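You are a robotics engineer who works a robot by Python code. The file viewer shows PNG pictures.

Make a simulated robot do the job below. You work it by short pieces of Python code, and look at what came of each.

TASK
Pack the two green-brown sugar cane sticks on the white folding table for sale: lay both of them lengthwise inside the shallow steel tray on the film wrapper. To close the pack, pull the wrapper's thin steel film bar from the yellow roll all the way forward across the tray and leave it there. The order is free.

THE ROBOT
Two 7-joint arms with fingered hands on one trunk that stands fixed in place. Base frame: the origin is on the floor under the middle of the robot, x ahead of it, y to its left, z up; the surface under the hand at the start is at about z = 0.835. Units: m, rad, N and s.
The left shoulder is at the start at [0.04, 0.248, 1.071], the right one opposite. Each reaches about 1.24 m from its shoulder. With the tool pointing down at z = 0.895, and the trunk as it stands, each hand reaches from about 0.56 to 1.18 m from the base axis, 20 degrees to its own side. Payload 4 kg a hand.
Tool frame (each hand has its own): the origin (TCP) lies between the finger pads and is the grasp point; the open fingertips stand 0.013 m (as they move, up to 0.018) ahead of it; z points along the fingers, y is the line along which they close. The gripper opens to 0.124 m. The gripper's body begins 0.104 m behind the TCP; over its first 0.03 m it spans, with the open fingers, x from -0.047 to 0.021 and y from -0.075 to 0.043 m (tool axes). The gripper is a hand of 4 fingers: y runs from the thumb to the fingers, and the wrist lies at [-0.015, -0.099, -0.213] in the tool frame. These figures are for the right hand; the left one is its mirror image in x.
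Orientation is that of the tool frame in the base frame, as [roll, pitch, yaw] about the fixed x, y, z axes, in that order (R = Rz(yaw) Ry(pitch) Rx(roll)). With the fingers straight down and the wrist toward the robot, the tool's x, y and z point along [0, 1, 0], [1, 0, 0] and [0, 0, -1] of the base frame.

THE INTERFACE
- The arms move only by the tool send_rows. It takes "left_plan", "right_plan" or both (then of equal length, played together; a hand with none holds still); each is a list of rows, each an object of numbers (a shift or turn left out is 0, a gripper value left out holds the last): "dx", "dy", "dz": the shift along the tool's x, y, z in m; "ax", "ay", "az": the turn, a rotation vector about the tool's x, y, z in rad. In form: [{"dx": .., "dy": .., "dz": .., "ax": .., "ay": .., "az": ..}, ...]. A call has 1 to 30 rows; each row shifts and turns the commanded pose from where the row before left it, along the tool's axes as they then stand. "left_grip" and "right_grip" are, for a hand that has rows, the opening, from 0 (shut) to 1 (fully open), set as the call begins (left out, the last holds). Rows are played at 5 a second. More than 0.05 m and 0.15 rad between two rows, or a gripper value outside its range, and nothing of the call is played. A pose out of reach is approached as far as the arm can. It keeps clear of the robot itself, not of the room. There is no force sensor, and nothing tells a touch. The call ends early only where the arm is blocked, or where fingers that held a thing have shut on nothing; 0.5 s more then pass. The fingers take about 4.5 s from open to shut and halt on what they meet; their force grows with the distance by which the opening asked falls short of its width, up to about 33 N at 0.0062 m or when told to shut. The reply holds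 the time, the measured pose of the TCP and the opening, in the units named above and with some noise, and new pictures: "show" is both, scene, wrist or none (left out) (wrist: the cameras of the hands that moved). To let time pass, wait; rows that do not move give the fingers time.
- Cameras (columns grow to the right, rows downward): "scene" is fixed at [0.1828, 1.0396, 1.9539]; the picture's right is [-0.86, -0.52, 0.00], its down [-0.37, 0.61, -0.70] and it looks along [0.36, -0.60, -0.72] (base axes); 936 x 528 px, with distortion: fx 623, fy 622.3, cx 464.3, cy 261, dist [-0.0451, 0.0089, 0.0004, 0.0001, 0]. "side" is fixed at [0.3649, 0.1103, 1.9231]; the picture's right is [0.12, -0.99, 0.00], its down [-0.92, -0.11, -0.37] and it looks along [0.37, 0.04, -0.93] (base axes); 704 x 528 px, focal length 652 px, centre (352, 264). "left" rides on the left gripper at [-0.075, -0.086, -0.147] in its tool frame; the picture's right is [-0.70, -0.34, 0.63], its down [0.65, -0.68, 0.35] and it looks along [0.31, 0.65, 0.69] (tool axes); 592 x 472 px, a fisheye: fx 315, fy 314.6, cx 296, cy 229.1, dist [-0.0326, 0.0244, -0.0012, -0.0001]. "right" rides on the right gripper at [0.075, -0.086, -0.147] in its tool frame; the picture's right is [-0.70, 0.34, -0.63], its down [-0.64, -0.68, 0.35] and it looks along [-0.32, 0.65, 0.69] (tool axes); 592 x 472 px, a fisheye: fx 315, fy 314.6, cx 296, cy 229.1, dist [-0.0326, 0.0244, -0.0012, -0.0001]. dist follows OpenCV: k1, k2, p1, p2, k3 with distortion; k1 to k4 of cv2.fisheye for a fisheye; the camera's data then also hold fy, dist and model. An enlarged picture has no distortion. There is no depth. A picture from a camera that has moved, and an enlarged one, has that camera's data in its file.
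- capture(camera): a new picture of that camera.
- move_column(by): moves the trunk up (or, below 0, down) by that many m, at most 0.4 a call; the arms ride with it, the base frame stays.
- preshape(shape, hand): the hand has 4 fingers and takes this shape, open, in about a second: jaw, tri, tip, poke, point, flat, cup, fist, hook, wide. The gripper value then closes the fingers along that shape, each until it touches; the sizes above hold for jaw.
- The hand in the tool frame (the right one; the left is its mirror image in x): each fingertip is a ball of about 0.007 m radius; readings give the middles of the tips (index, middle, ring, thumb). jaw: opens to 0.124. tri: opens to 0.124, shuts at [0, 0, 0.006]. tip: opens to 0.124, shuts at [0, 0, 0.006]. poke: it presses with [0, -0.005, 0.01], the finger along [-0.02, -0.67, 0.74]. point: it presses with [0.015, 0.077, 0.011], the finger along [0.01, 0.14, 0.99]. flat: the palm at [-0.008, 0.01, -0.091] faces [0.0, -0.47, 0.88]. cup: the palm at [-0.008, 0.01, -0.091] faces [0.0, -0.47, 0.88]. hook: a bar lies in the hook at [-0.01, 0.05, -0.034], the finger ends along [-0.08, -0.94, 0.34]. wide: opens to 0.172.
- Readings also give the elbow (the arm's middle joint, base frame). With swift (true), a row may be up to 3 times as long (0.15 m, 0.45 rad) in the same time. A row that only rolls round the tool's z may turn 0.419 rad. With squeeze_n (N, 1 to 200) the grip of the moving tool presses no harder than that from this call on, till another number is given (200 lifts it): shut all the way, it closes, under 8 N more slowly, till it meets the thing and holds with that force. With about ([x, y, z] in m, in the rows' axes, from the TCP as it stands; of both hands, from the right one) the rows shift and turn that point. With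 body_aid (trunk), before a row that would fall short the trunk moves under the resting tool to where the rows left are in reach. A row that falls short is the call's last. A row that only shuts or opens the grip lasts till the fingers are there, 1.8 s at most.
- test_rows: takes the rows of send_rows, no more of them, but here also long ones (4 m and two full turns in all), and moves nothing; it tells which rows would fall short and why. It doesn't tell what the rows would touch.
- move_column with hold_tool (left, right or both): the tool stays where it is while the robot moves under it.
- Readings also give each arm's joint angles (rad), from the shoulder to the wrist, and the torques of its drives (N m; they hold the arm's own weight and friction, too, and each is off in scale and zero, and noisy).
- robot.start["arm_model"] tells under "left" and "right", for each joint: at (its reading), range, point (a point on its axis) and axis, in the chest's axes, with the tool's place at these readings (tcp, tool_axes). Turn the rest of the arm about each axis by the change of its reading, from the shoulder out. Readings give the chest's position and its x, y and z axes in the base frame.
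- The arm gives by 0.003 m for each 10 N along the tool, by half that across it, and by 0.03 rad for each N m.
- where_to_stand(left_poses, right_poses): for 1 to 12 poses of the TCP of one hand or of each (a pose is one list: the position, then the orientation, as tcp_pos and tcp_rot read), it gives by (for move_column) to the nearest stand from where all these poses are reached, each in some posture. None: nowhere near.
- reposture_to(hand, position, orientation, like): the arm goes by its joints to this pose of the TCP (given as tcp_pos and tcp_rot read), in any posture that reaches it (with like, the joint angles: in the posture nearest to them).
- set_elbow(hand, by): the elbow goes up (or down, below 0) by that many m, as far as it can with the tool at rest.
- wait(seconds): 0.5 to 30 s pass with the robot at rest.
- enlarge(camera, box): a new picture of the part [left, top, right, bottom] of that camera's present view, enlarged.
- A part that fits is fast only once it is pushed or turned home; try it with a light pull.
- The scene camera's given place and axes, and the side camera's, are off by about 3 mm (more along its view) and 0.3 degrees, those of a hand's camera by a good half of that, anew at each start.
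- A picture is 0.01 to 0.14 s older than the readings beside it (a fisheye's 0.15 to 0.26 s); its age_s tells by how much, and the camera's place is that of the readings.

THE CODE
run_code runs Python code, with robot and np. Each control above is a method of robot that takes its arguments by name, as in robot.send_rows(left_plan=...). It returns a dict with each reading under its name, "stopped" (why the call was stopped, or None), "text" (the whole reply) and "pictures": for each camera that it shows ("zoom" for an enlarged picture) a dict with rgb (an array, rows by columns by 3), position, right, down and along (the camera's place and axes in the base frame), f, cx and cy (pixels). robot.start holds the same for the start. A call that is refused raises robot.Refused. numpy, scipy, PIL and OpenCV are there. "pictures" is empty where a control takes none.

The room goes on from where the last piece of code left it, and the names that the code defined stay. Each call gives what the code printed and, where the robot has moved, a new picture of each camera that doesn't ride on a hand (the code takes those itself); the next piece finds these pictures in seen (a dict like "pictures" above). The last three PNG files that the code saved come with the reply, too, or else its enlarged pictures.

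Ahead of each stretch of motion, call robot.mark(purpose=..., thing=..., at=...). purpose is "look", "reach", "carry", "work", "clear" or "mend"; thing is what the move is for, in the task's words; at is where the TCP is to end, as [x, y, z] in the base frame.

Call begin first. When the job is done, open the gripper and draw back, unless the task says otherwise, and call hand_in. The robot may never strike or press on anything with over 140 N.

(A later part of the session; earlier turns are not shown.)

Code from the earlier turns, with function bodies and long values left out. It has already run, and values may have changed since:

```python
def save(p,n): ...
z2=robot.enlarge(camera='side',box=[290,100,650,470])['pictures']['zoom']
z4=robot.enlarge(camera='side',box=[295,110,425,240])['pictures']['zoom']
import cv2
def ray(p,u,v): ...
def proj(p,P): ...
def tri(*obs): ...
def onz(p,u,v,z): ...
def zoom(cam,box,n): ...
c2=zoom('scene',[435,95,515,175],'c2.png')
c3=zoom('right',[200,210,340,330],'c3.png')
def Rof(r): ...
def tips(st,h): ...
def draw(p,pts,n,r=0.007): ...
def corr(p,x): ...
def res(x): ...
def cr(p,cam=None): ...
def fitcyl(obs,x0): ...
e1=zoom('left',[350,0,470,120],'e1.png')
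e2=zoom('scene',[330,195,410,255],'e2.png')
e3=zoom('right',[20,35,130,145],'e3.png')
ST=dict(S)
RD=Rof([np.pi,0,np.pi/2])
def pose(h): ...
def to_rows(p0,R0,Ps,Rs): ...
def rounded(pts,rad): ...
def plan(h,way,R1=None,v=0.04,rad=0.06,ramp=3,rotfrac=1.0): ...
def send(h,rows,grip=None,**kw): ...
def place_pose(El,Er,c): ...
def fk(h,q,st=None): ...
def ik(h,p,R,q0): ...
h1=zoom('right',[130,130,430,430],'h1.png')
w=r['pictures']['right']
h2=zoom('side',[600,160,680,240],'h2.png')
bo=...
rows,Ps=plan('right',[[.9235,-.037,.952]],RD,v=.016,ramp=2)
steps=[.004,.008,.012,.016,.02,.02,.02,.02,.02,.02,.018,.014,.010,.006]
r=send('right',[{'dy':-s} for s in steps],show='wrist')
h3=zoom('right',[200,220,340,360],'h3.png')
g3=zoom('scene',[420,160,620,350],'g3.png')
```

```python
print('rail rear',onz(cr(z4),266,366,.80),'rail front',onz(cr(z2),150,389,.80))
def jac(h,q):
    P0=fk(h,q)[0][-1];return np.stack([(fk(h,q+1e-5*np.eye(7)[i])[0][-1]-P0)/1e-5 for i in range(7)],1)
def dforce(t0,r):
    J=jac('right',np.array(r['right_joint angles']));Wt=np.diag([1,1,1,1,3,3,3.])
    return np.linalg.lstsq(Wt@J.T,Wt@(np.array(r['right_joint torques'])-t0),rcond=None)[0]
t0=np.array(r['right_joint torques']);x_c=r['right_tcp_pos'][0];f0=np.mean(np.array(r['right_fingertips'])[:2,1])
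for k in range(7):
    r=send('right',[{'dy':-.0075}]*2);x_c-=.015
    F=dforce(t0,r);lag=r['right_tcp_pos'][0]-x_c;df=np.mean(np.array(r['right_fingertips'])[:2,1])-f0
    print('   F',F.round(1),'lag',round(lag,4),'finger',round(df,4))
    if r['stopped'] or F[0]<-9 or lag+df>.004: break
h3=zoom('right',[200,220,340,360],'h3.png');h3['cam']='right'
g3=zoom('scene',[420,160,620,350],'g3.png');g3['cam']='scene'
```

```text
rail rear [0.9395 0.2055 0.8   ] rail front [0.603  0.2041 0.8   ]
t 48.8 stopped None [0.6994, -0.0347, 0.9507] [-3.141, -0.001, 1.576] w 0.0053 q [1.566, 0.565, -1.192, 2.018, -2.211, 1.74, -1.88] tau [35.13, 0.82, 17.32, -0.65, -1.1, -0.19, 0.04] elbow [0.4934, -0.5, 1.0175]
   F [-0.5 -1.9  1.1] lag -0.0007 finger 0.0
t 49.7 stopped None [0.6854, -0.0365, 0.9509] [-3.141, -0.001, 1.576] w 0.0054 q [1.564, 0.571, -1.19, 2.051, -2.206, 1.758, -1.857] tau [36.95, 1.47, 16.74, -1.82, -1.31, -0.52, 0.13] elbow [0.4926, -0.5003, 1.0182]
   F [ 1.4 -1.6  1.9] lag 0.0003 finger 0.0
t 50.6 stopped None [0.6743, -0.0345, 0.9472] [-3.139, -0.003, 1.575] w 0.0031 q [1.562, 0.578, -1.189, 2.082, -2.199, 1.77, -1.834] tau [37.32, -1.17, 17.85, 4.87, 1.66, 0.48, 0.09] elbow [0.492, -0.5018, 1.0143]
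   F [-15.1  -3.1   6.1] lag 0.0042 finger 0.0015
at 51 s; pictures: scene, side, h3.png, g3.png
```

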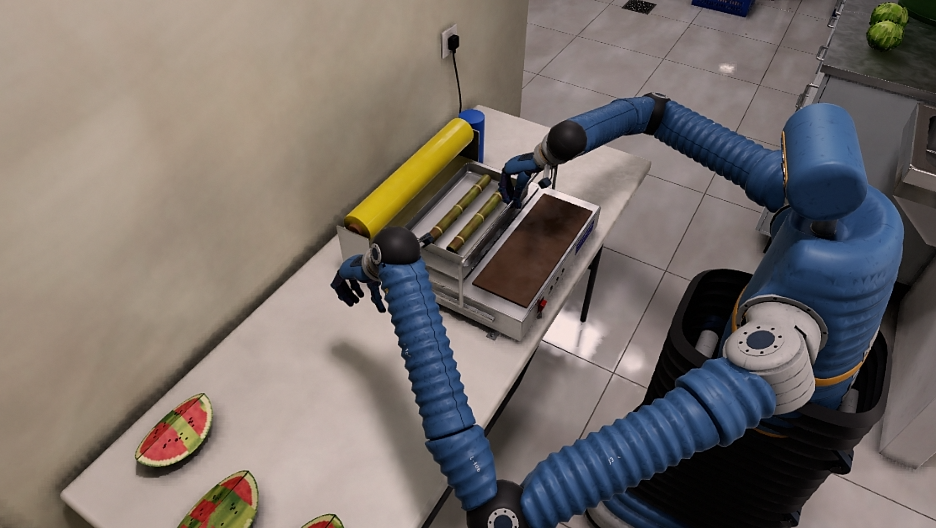

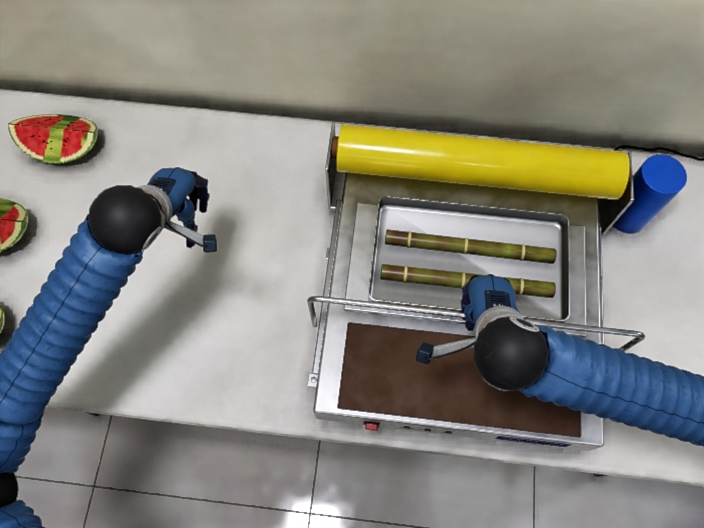

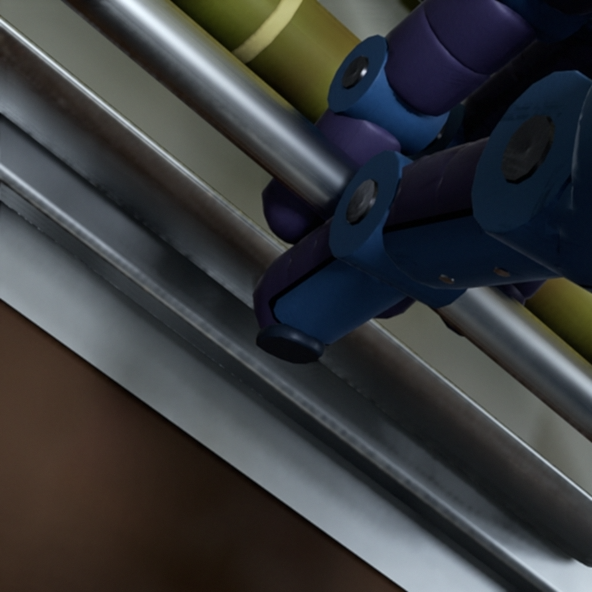

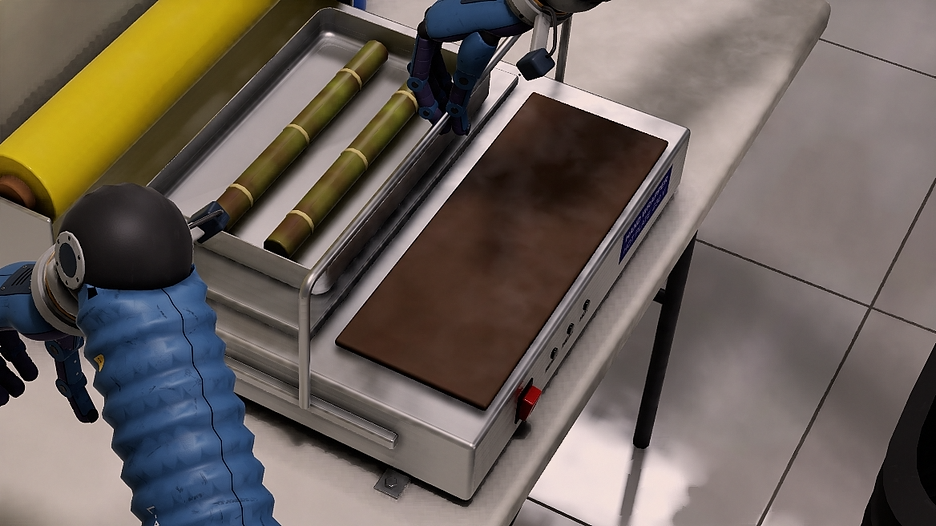

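```python
k1=zoom('side',[280,275,400,395],'k1.png');k1['cam']='side'
k2=zoom('scene',[425,255,515,335],'k2.png');k2['cam']='scene'
k3=zoom('right',[300,320,480,460],'k3.png');k3['cam']='right'
print(r['right_fingertips'])
```

```text
[[0.0078, 0.0124, 0.0064], [-0.0095, 0.0104, 0.0063], [-0.0261, 0.0163, 0.0024], [0.0004, 0.0003, 0.0069]]
at 51 s; pictures: k1.png, k2.png, k3.png
```

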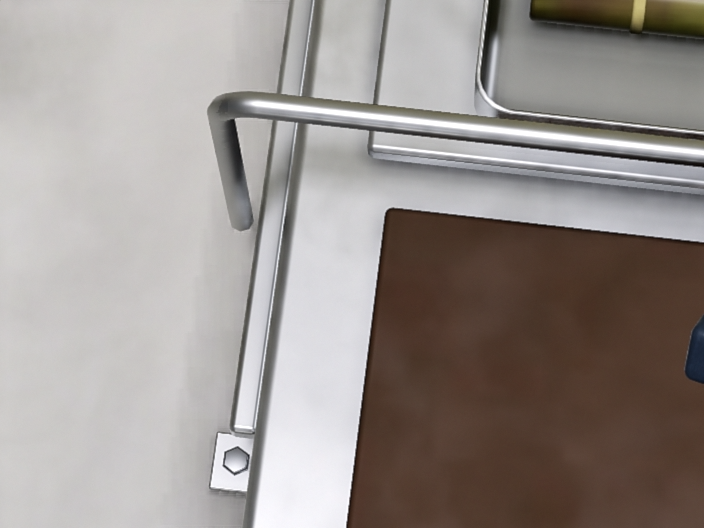

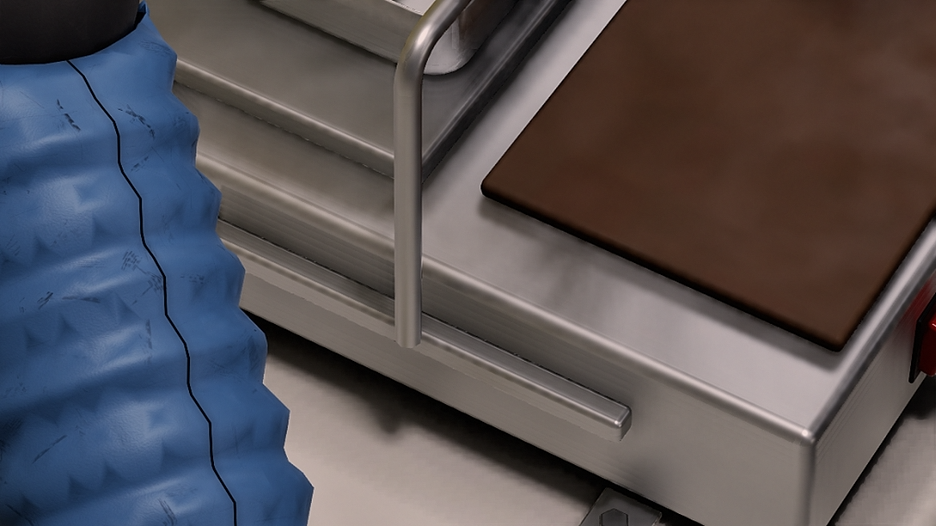

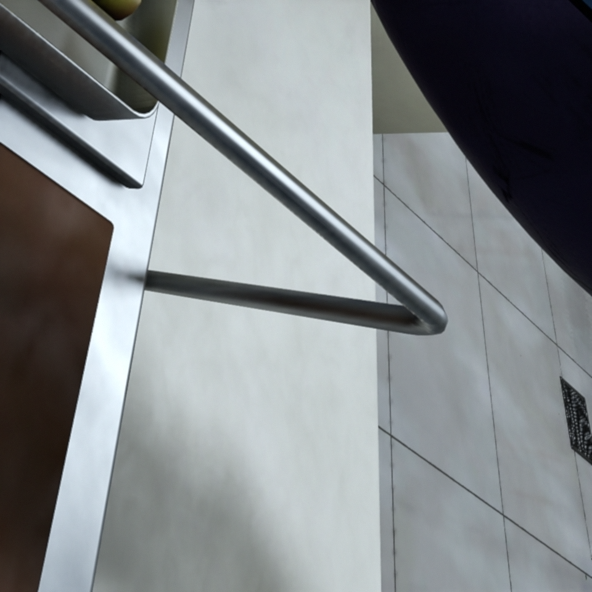

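```python
def barx():
    z=robot.enlarge(camera='side',box=[280,275,400,395])['pictures']['zoom'];z['cam']='side'
    a=cv2.cvtColor(np.asarray(z['rgb']).astype('uint8'),cv2.COLOR_RGB2GRAY);t=cv2.cvtColor(np.asarray(k1['rgb']).astype('uint8'),cv2.COLOR_RGB2GRAY)[80:150,195:265]
    m=cv2.matchTemplate(a,t,cv2.TM_CCOEFF_NORMED);_,s,_,loc=cv2.minMaxLoc(m)
    return onz(cr(z),260+loc[0]-195,105+loc[1]-80,.954),round(s,2)
print('start',onz(cr(z4),300,226.5,.954),'now',barx())
robot.mark(purpose='work',thing='steel film bar',at=[.672,-.035,.948])
r=send('right',[{'dy':-.0015}]*2);x_c-=.003
print(dforce(t0,r),r['right_fingertips'],barx())
h3=zoom('right',[200,220,340,360],'h3.png');h3['cam']='right'
```

```text
start [0.9272 0.1866 0.954 ] now (array([0.6863, 0.202 , 0.954 ]), 1.0)
t 51.4 stopped None [0.6714, -0.0351, 0.9491] [-3.134, -0.001, 1.572] w 0.0 q [1.56, 0.578, -1.189, 2.086, -2.197, 1.775, -1.829] tau [38.41, -1.51, 18.81, 5.4, 1.56, 0.47, -0.28] elbow [0.492, -0.5018, 1.0143]
[-15.9143  -3.333    8.1606] [[0.0073, 0.0149, 0.0068], [-0.0104, 0.012, 0.0056], [-0.0262, 0.0193, 0.0018], [-0.0003, 0.0027, 0.006]] (array([0.6863, 0.202 , 0.954 ]), 1.0)
at 51 s; pictures: scene, side, h3.png
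```

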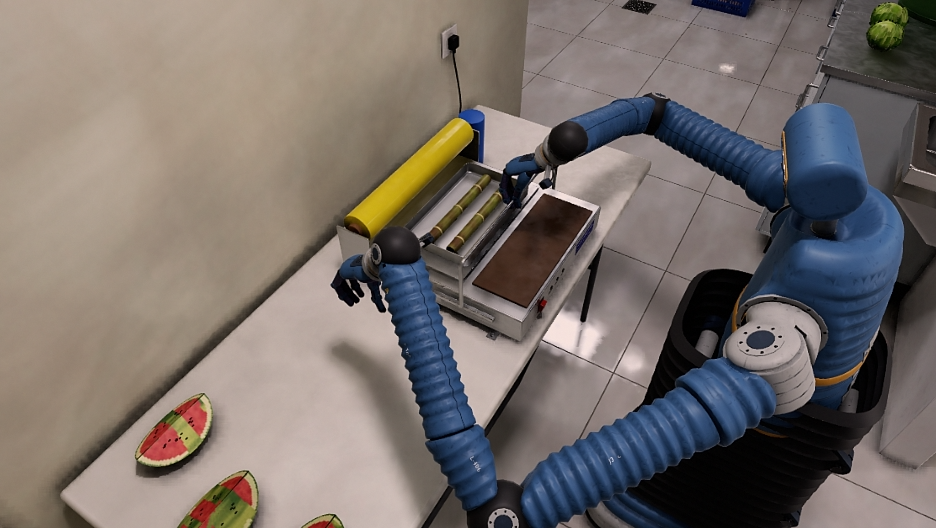

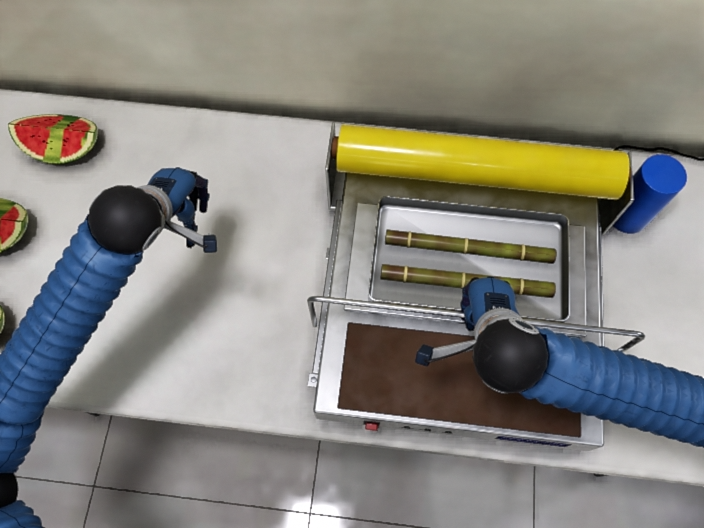

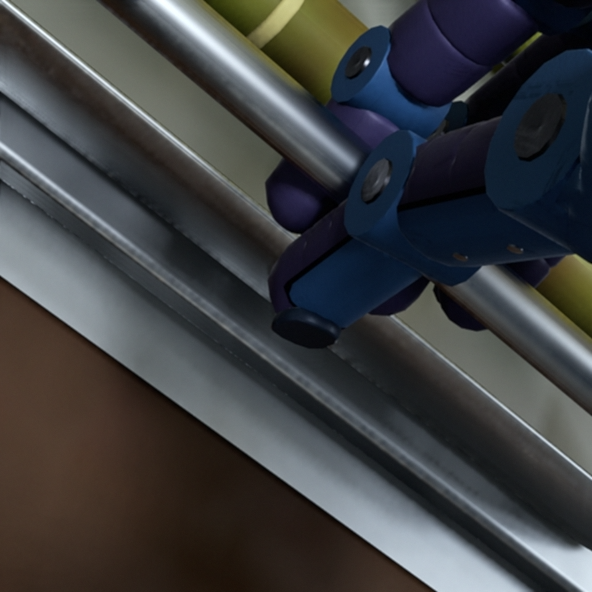

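```python
robot.mark(purpose='clear',thing='steel film bar',at=[.69,-.14,1.09])
r=send('right',[{'dz':0.}],grip=.5)
print(r['right_fingertips'],barx())
assert r['right_grip_width']>.048
rows,Ps=plan('right',[[.681,-.035,.958],[.684,-.035,1.03],[.69,-.14,1.09]],RD,v=.035,rad=[.008,.035],ramp=4)
print(Ps)
r=send('right',rows,grip=1.0)
print(barx())
m1=zoom('side',[290,100,690,460],'m1.png');m1['cam']='side'
m2=zoom('scene',[380,130,620,345],'m2.png');m2['cam']='scene'
```

```text
t 53.5 stopped None [0.667, -0.0341, 0.9533] [-3.14, 0.002, 1.572] w 0.0639 q [1.566, 0.576, -1.189, 2.089, -2.197, 1.78, -1.826] tau [31.1, 2.57, 13.68, -1.63, -1.17, -0.31, 0.05] elbow [0.4909, -0.5032, 1.0159]
[[0.0073, 0.0395, 0.0044], [-0.0096, 0.0389, 0.0036], [-0.0245, 0.0431, 0.0006], [-0.0015, -0.0389, 0.0062]] (array([0.6863, 0.202 , 0.954 ]), 1.0)
[[ 0.6716 -0.0344  0.9548]
 [ 0.6809 -0.035   0.9628]
 [ 0.6821 -0.035   0.9837]
 [ 0.6833 -0.0372  1.0125]
 [ 0.685  -0.0541  1.0394]
 [ 0.6866 -0.0813  1.0565]
 [ 0.6881 -0.1065  1.0708]
 [ 0.6891 -0.1246  1.0812]
 [ 0.6898 -0.1358  1.0876]
 [ 0.69   -0.14    1.09  ]]
t 55.9 stopped None [0.6891, -0.1408, 1.09] [-3.14, 0.002, 1.572] w 0.1153 q [1.747, 0.731, -1.107, 2.009, -1.97, 1.772, -2.012] tau [31.24, 2.45, 14.65, -5.57, -0.87, -0.5, -0.24] elbow [0.449, -0.5736, 1.0996]
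(array([0.6863, 0.202 , 0.954 ]), 1.0)
at 56 s; pictures: scene, side, m1.png, m2.png
```

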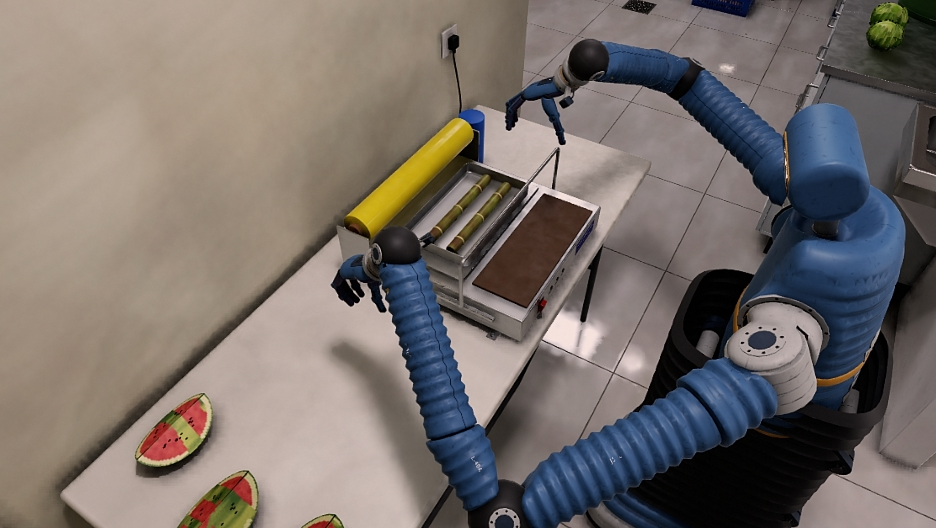

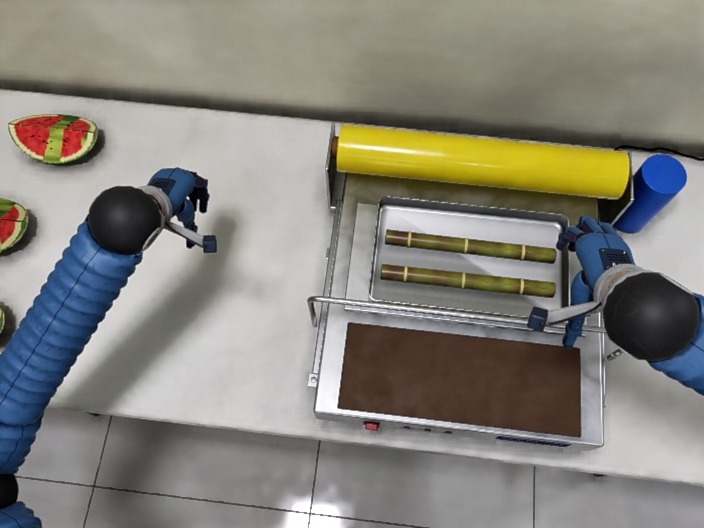

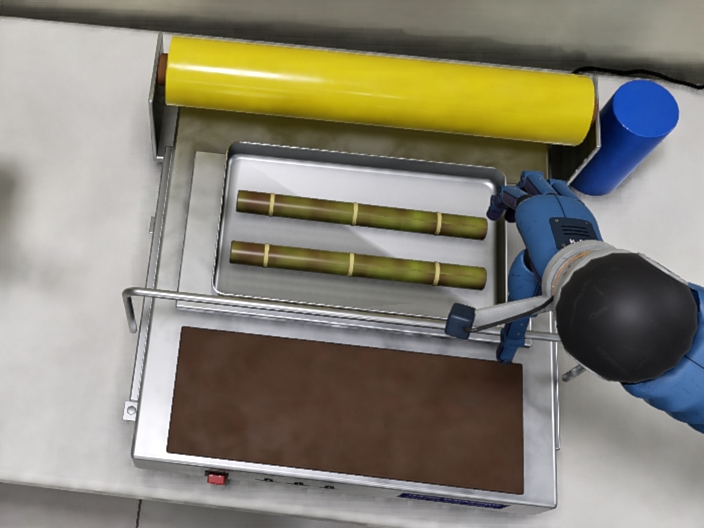

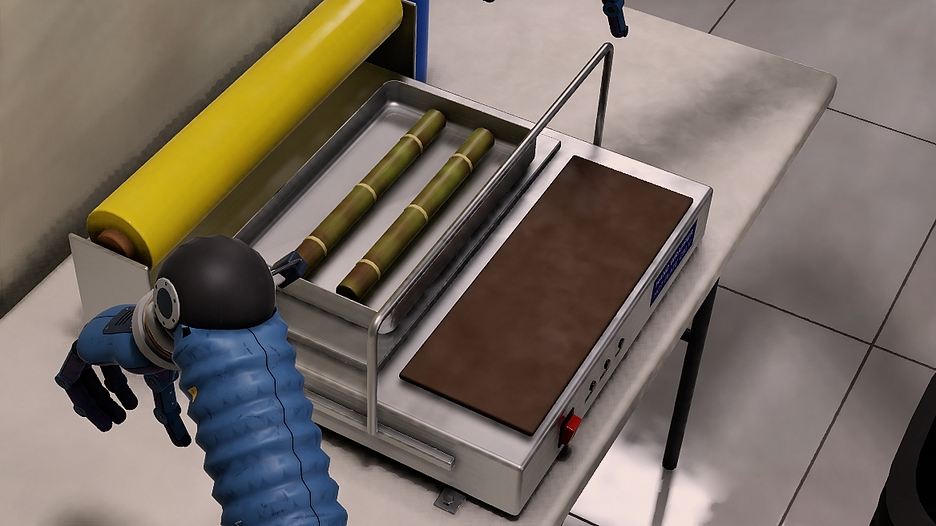

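Request:
hand_in()

```text
Handed in.
```

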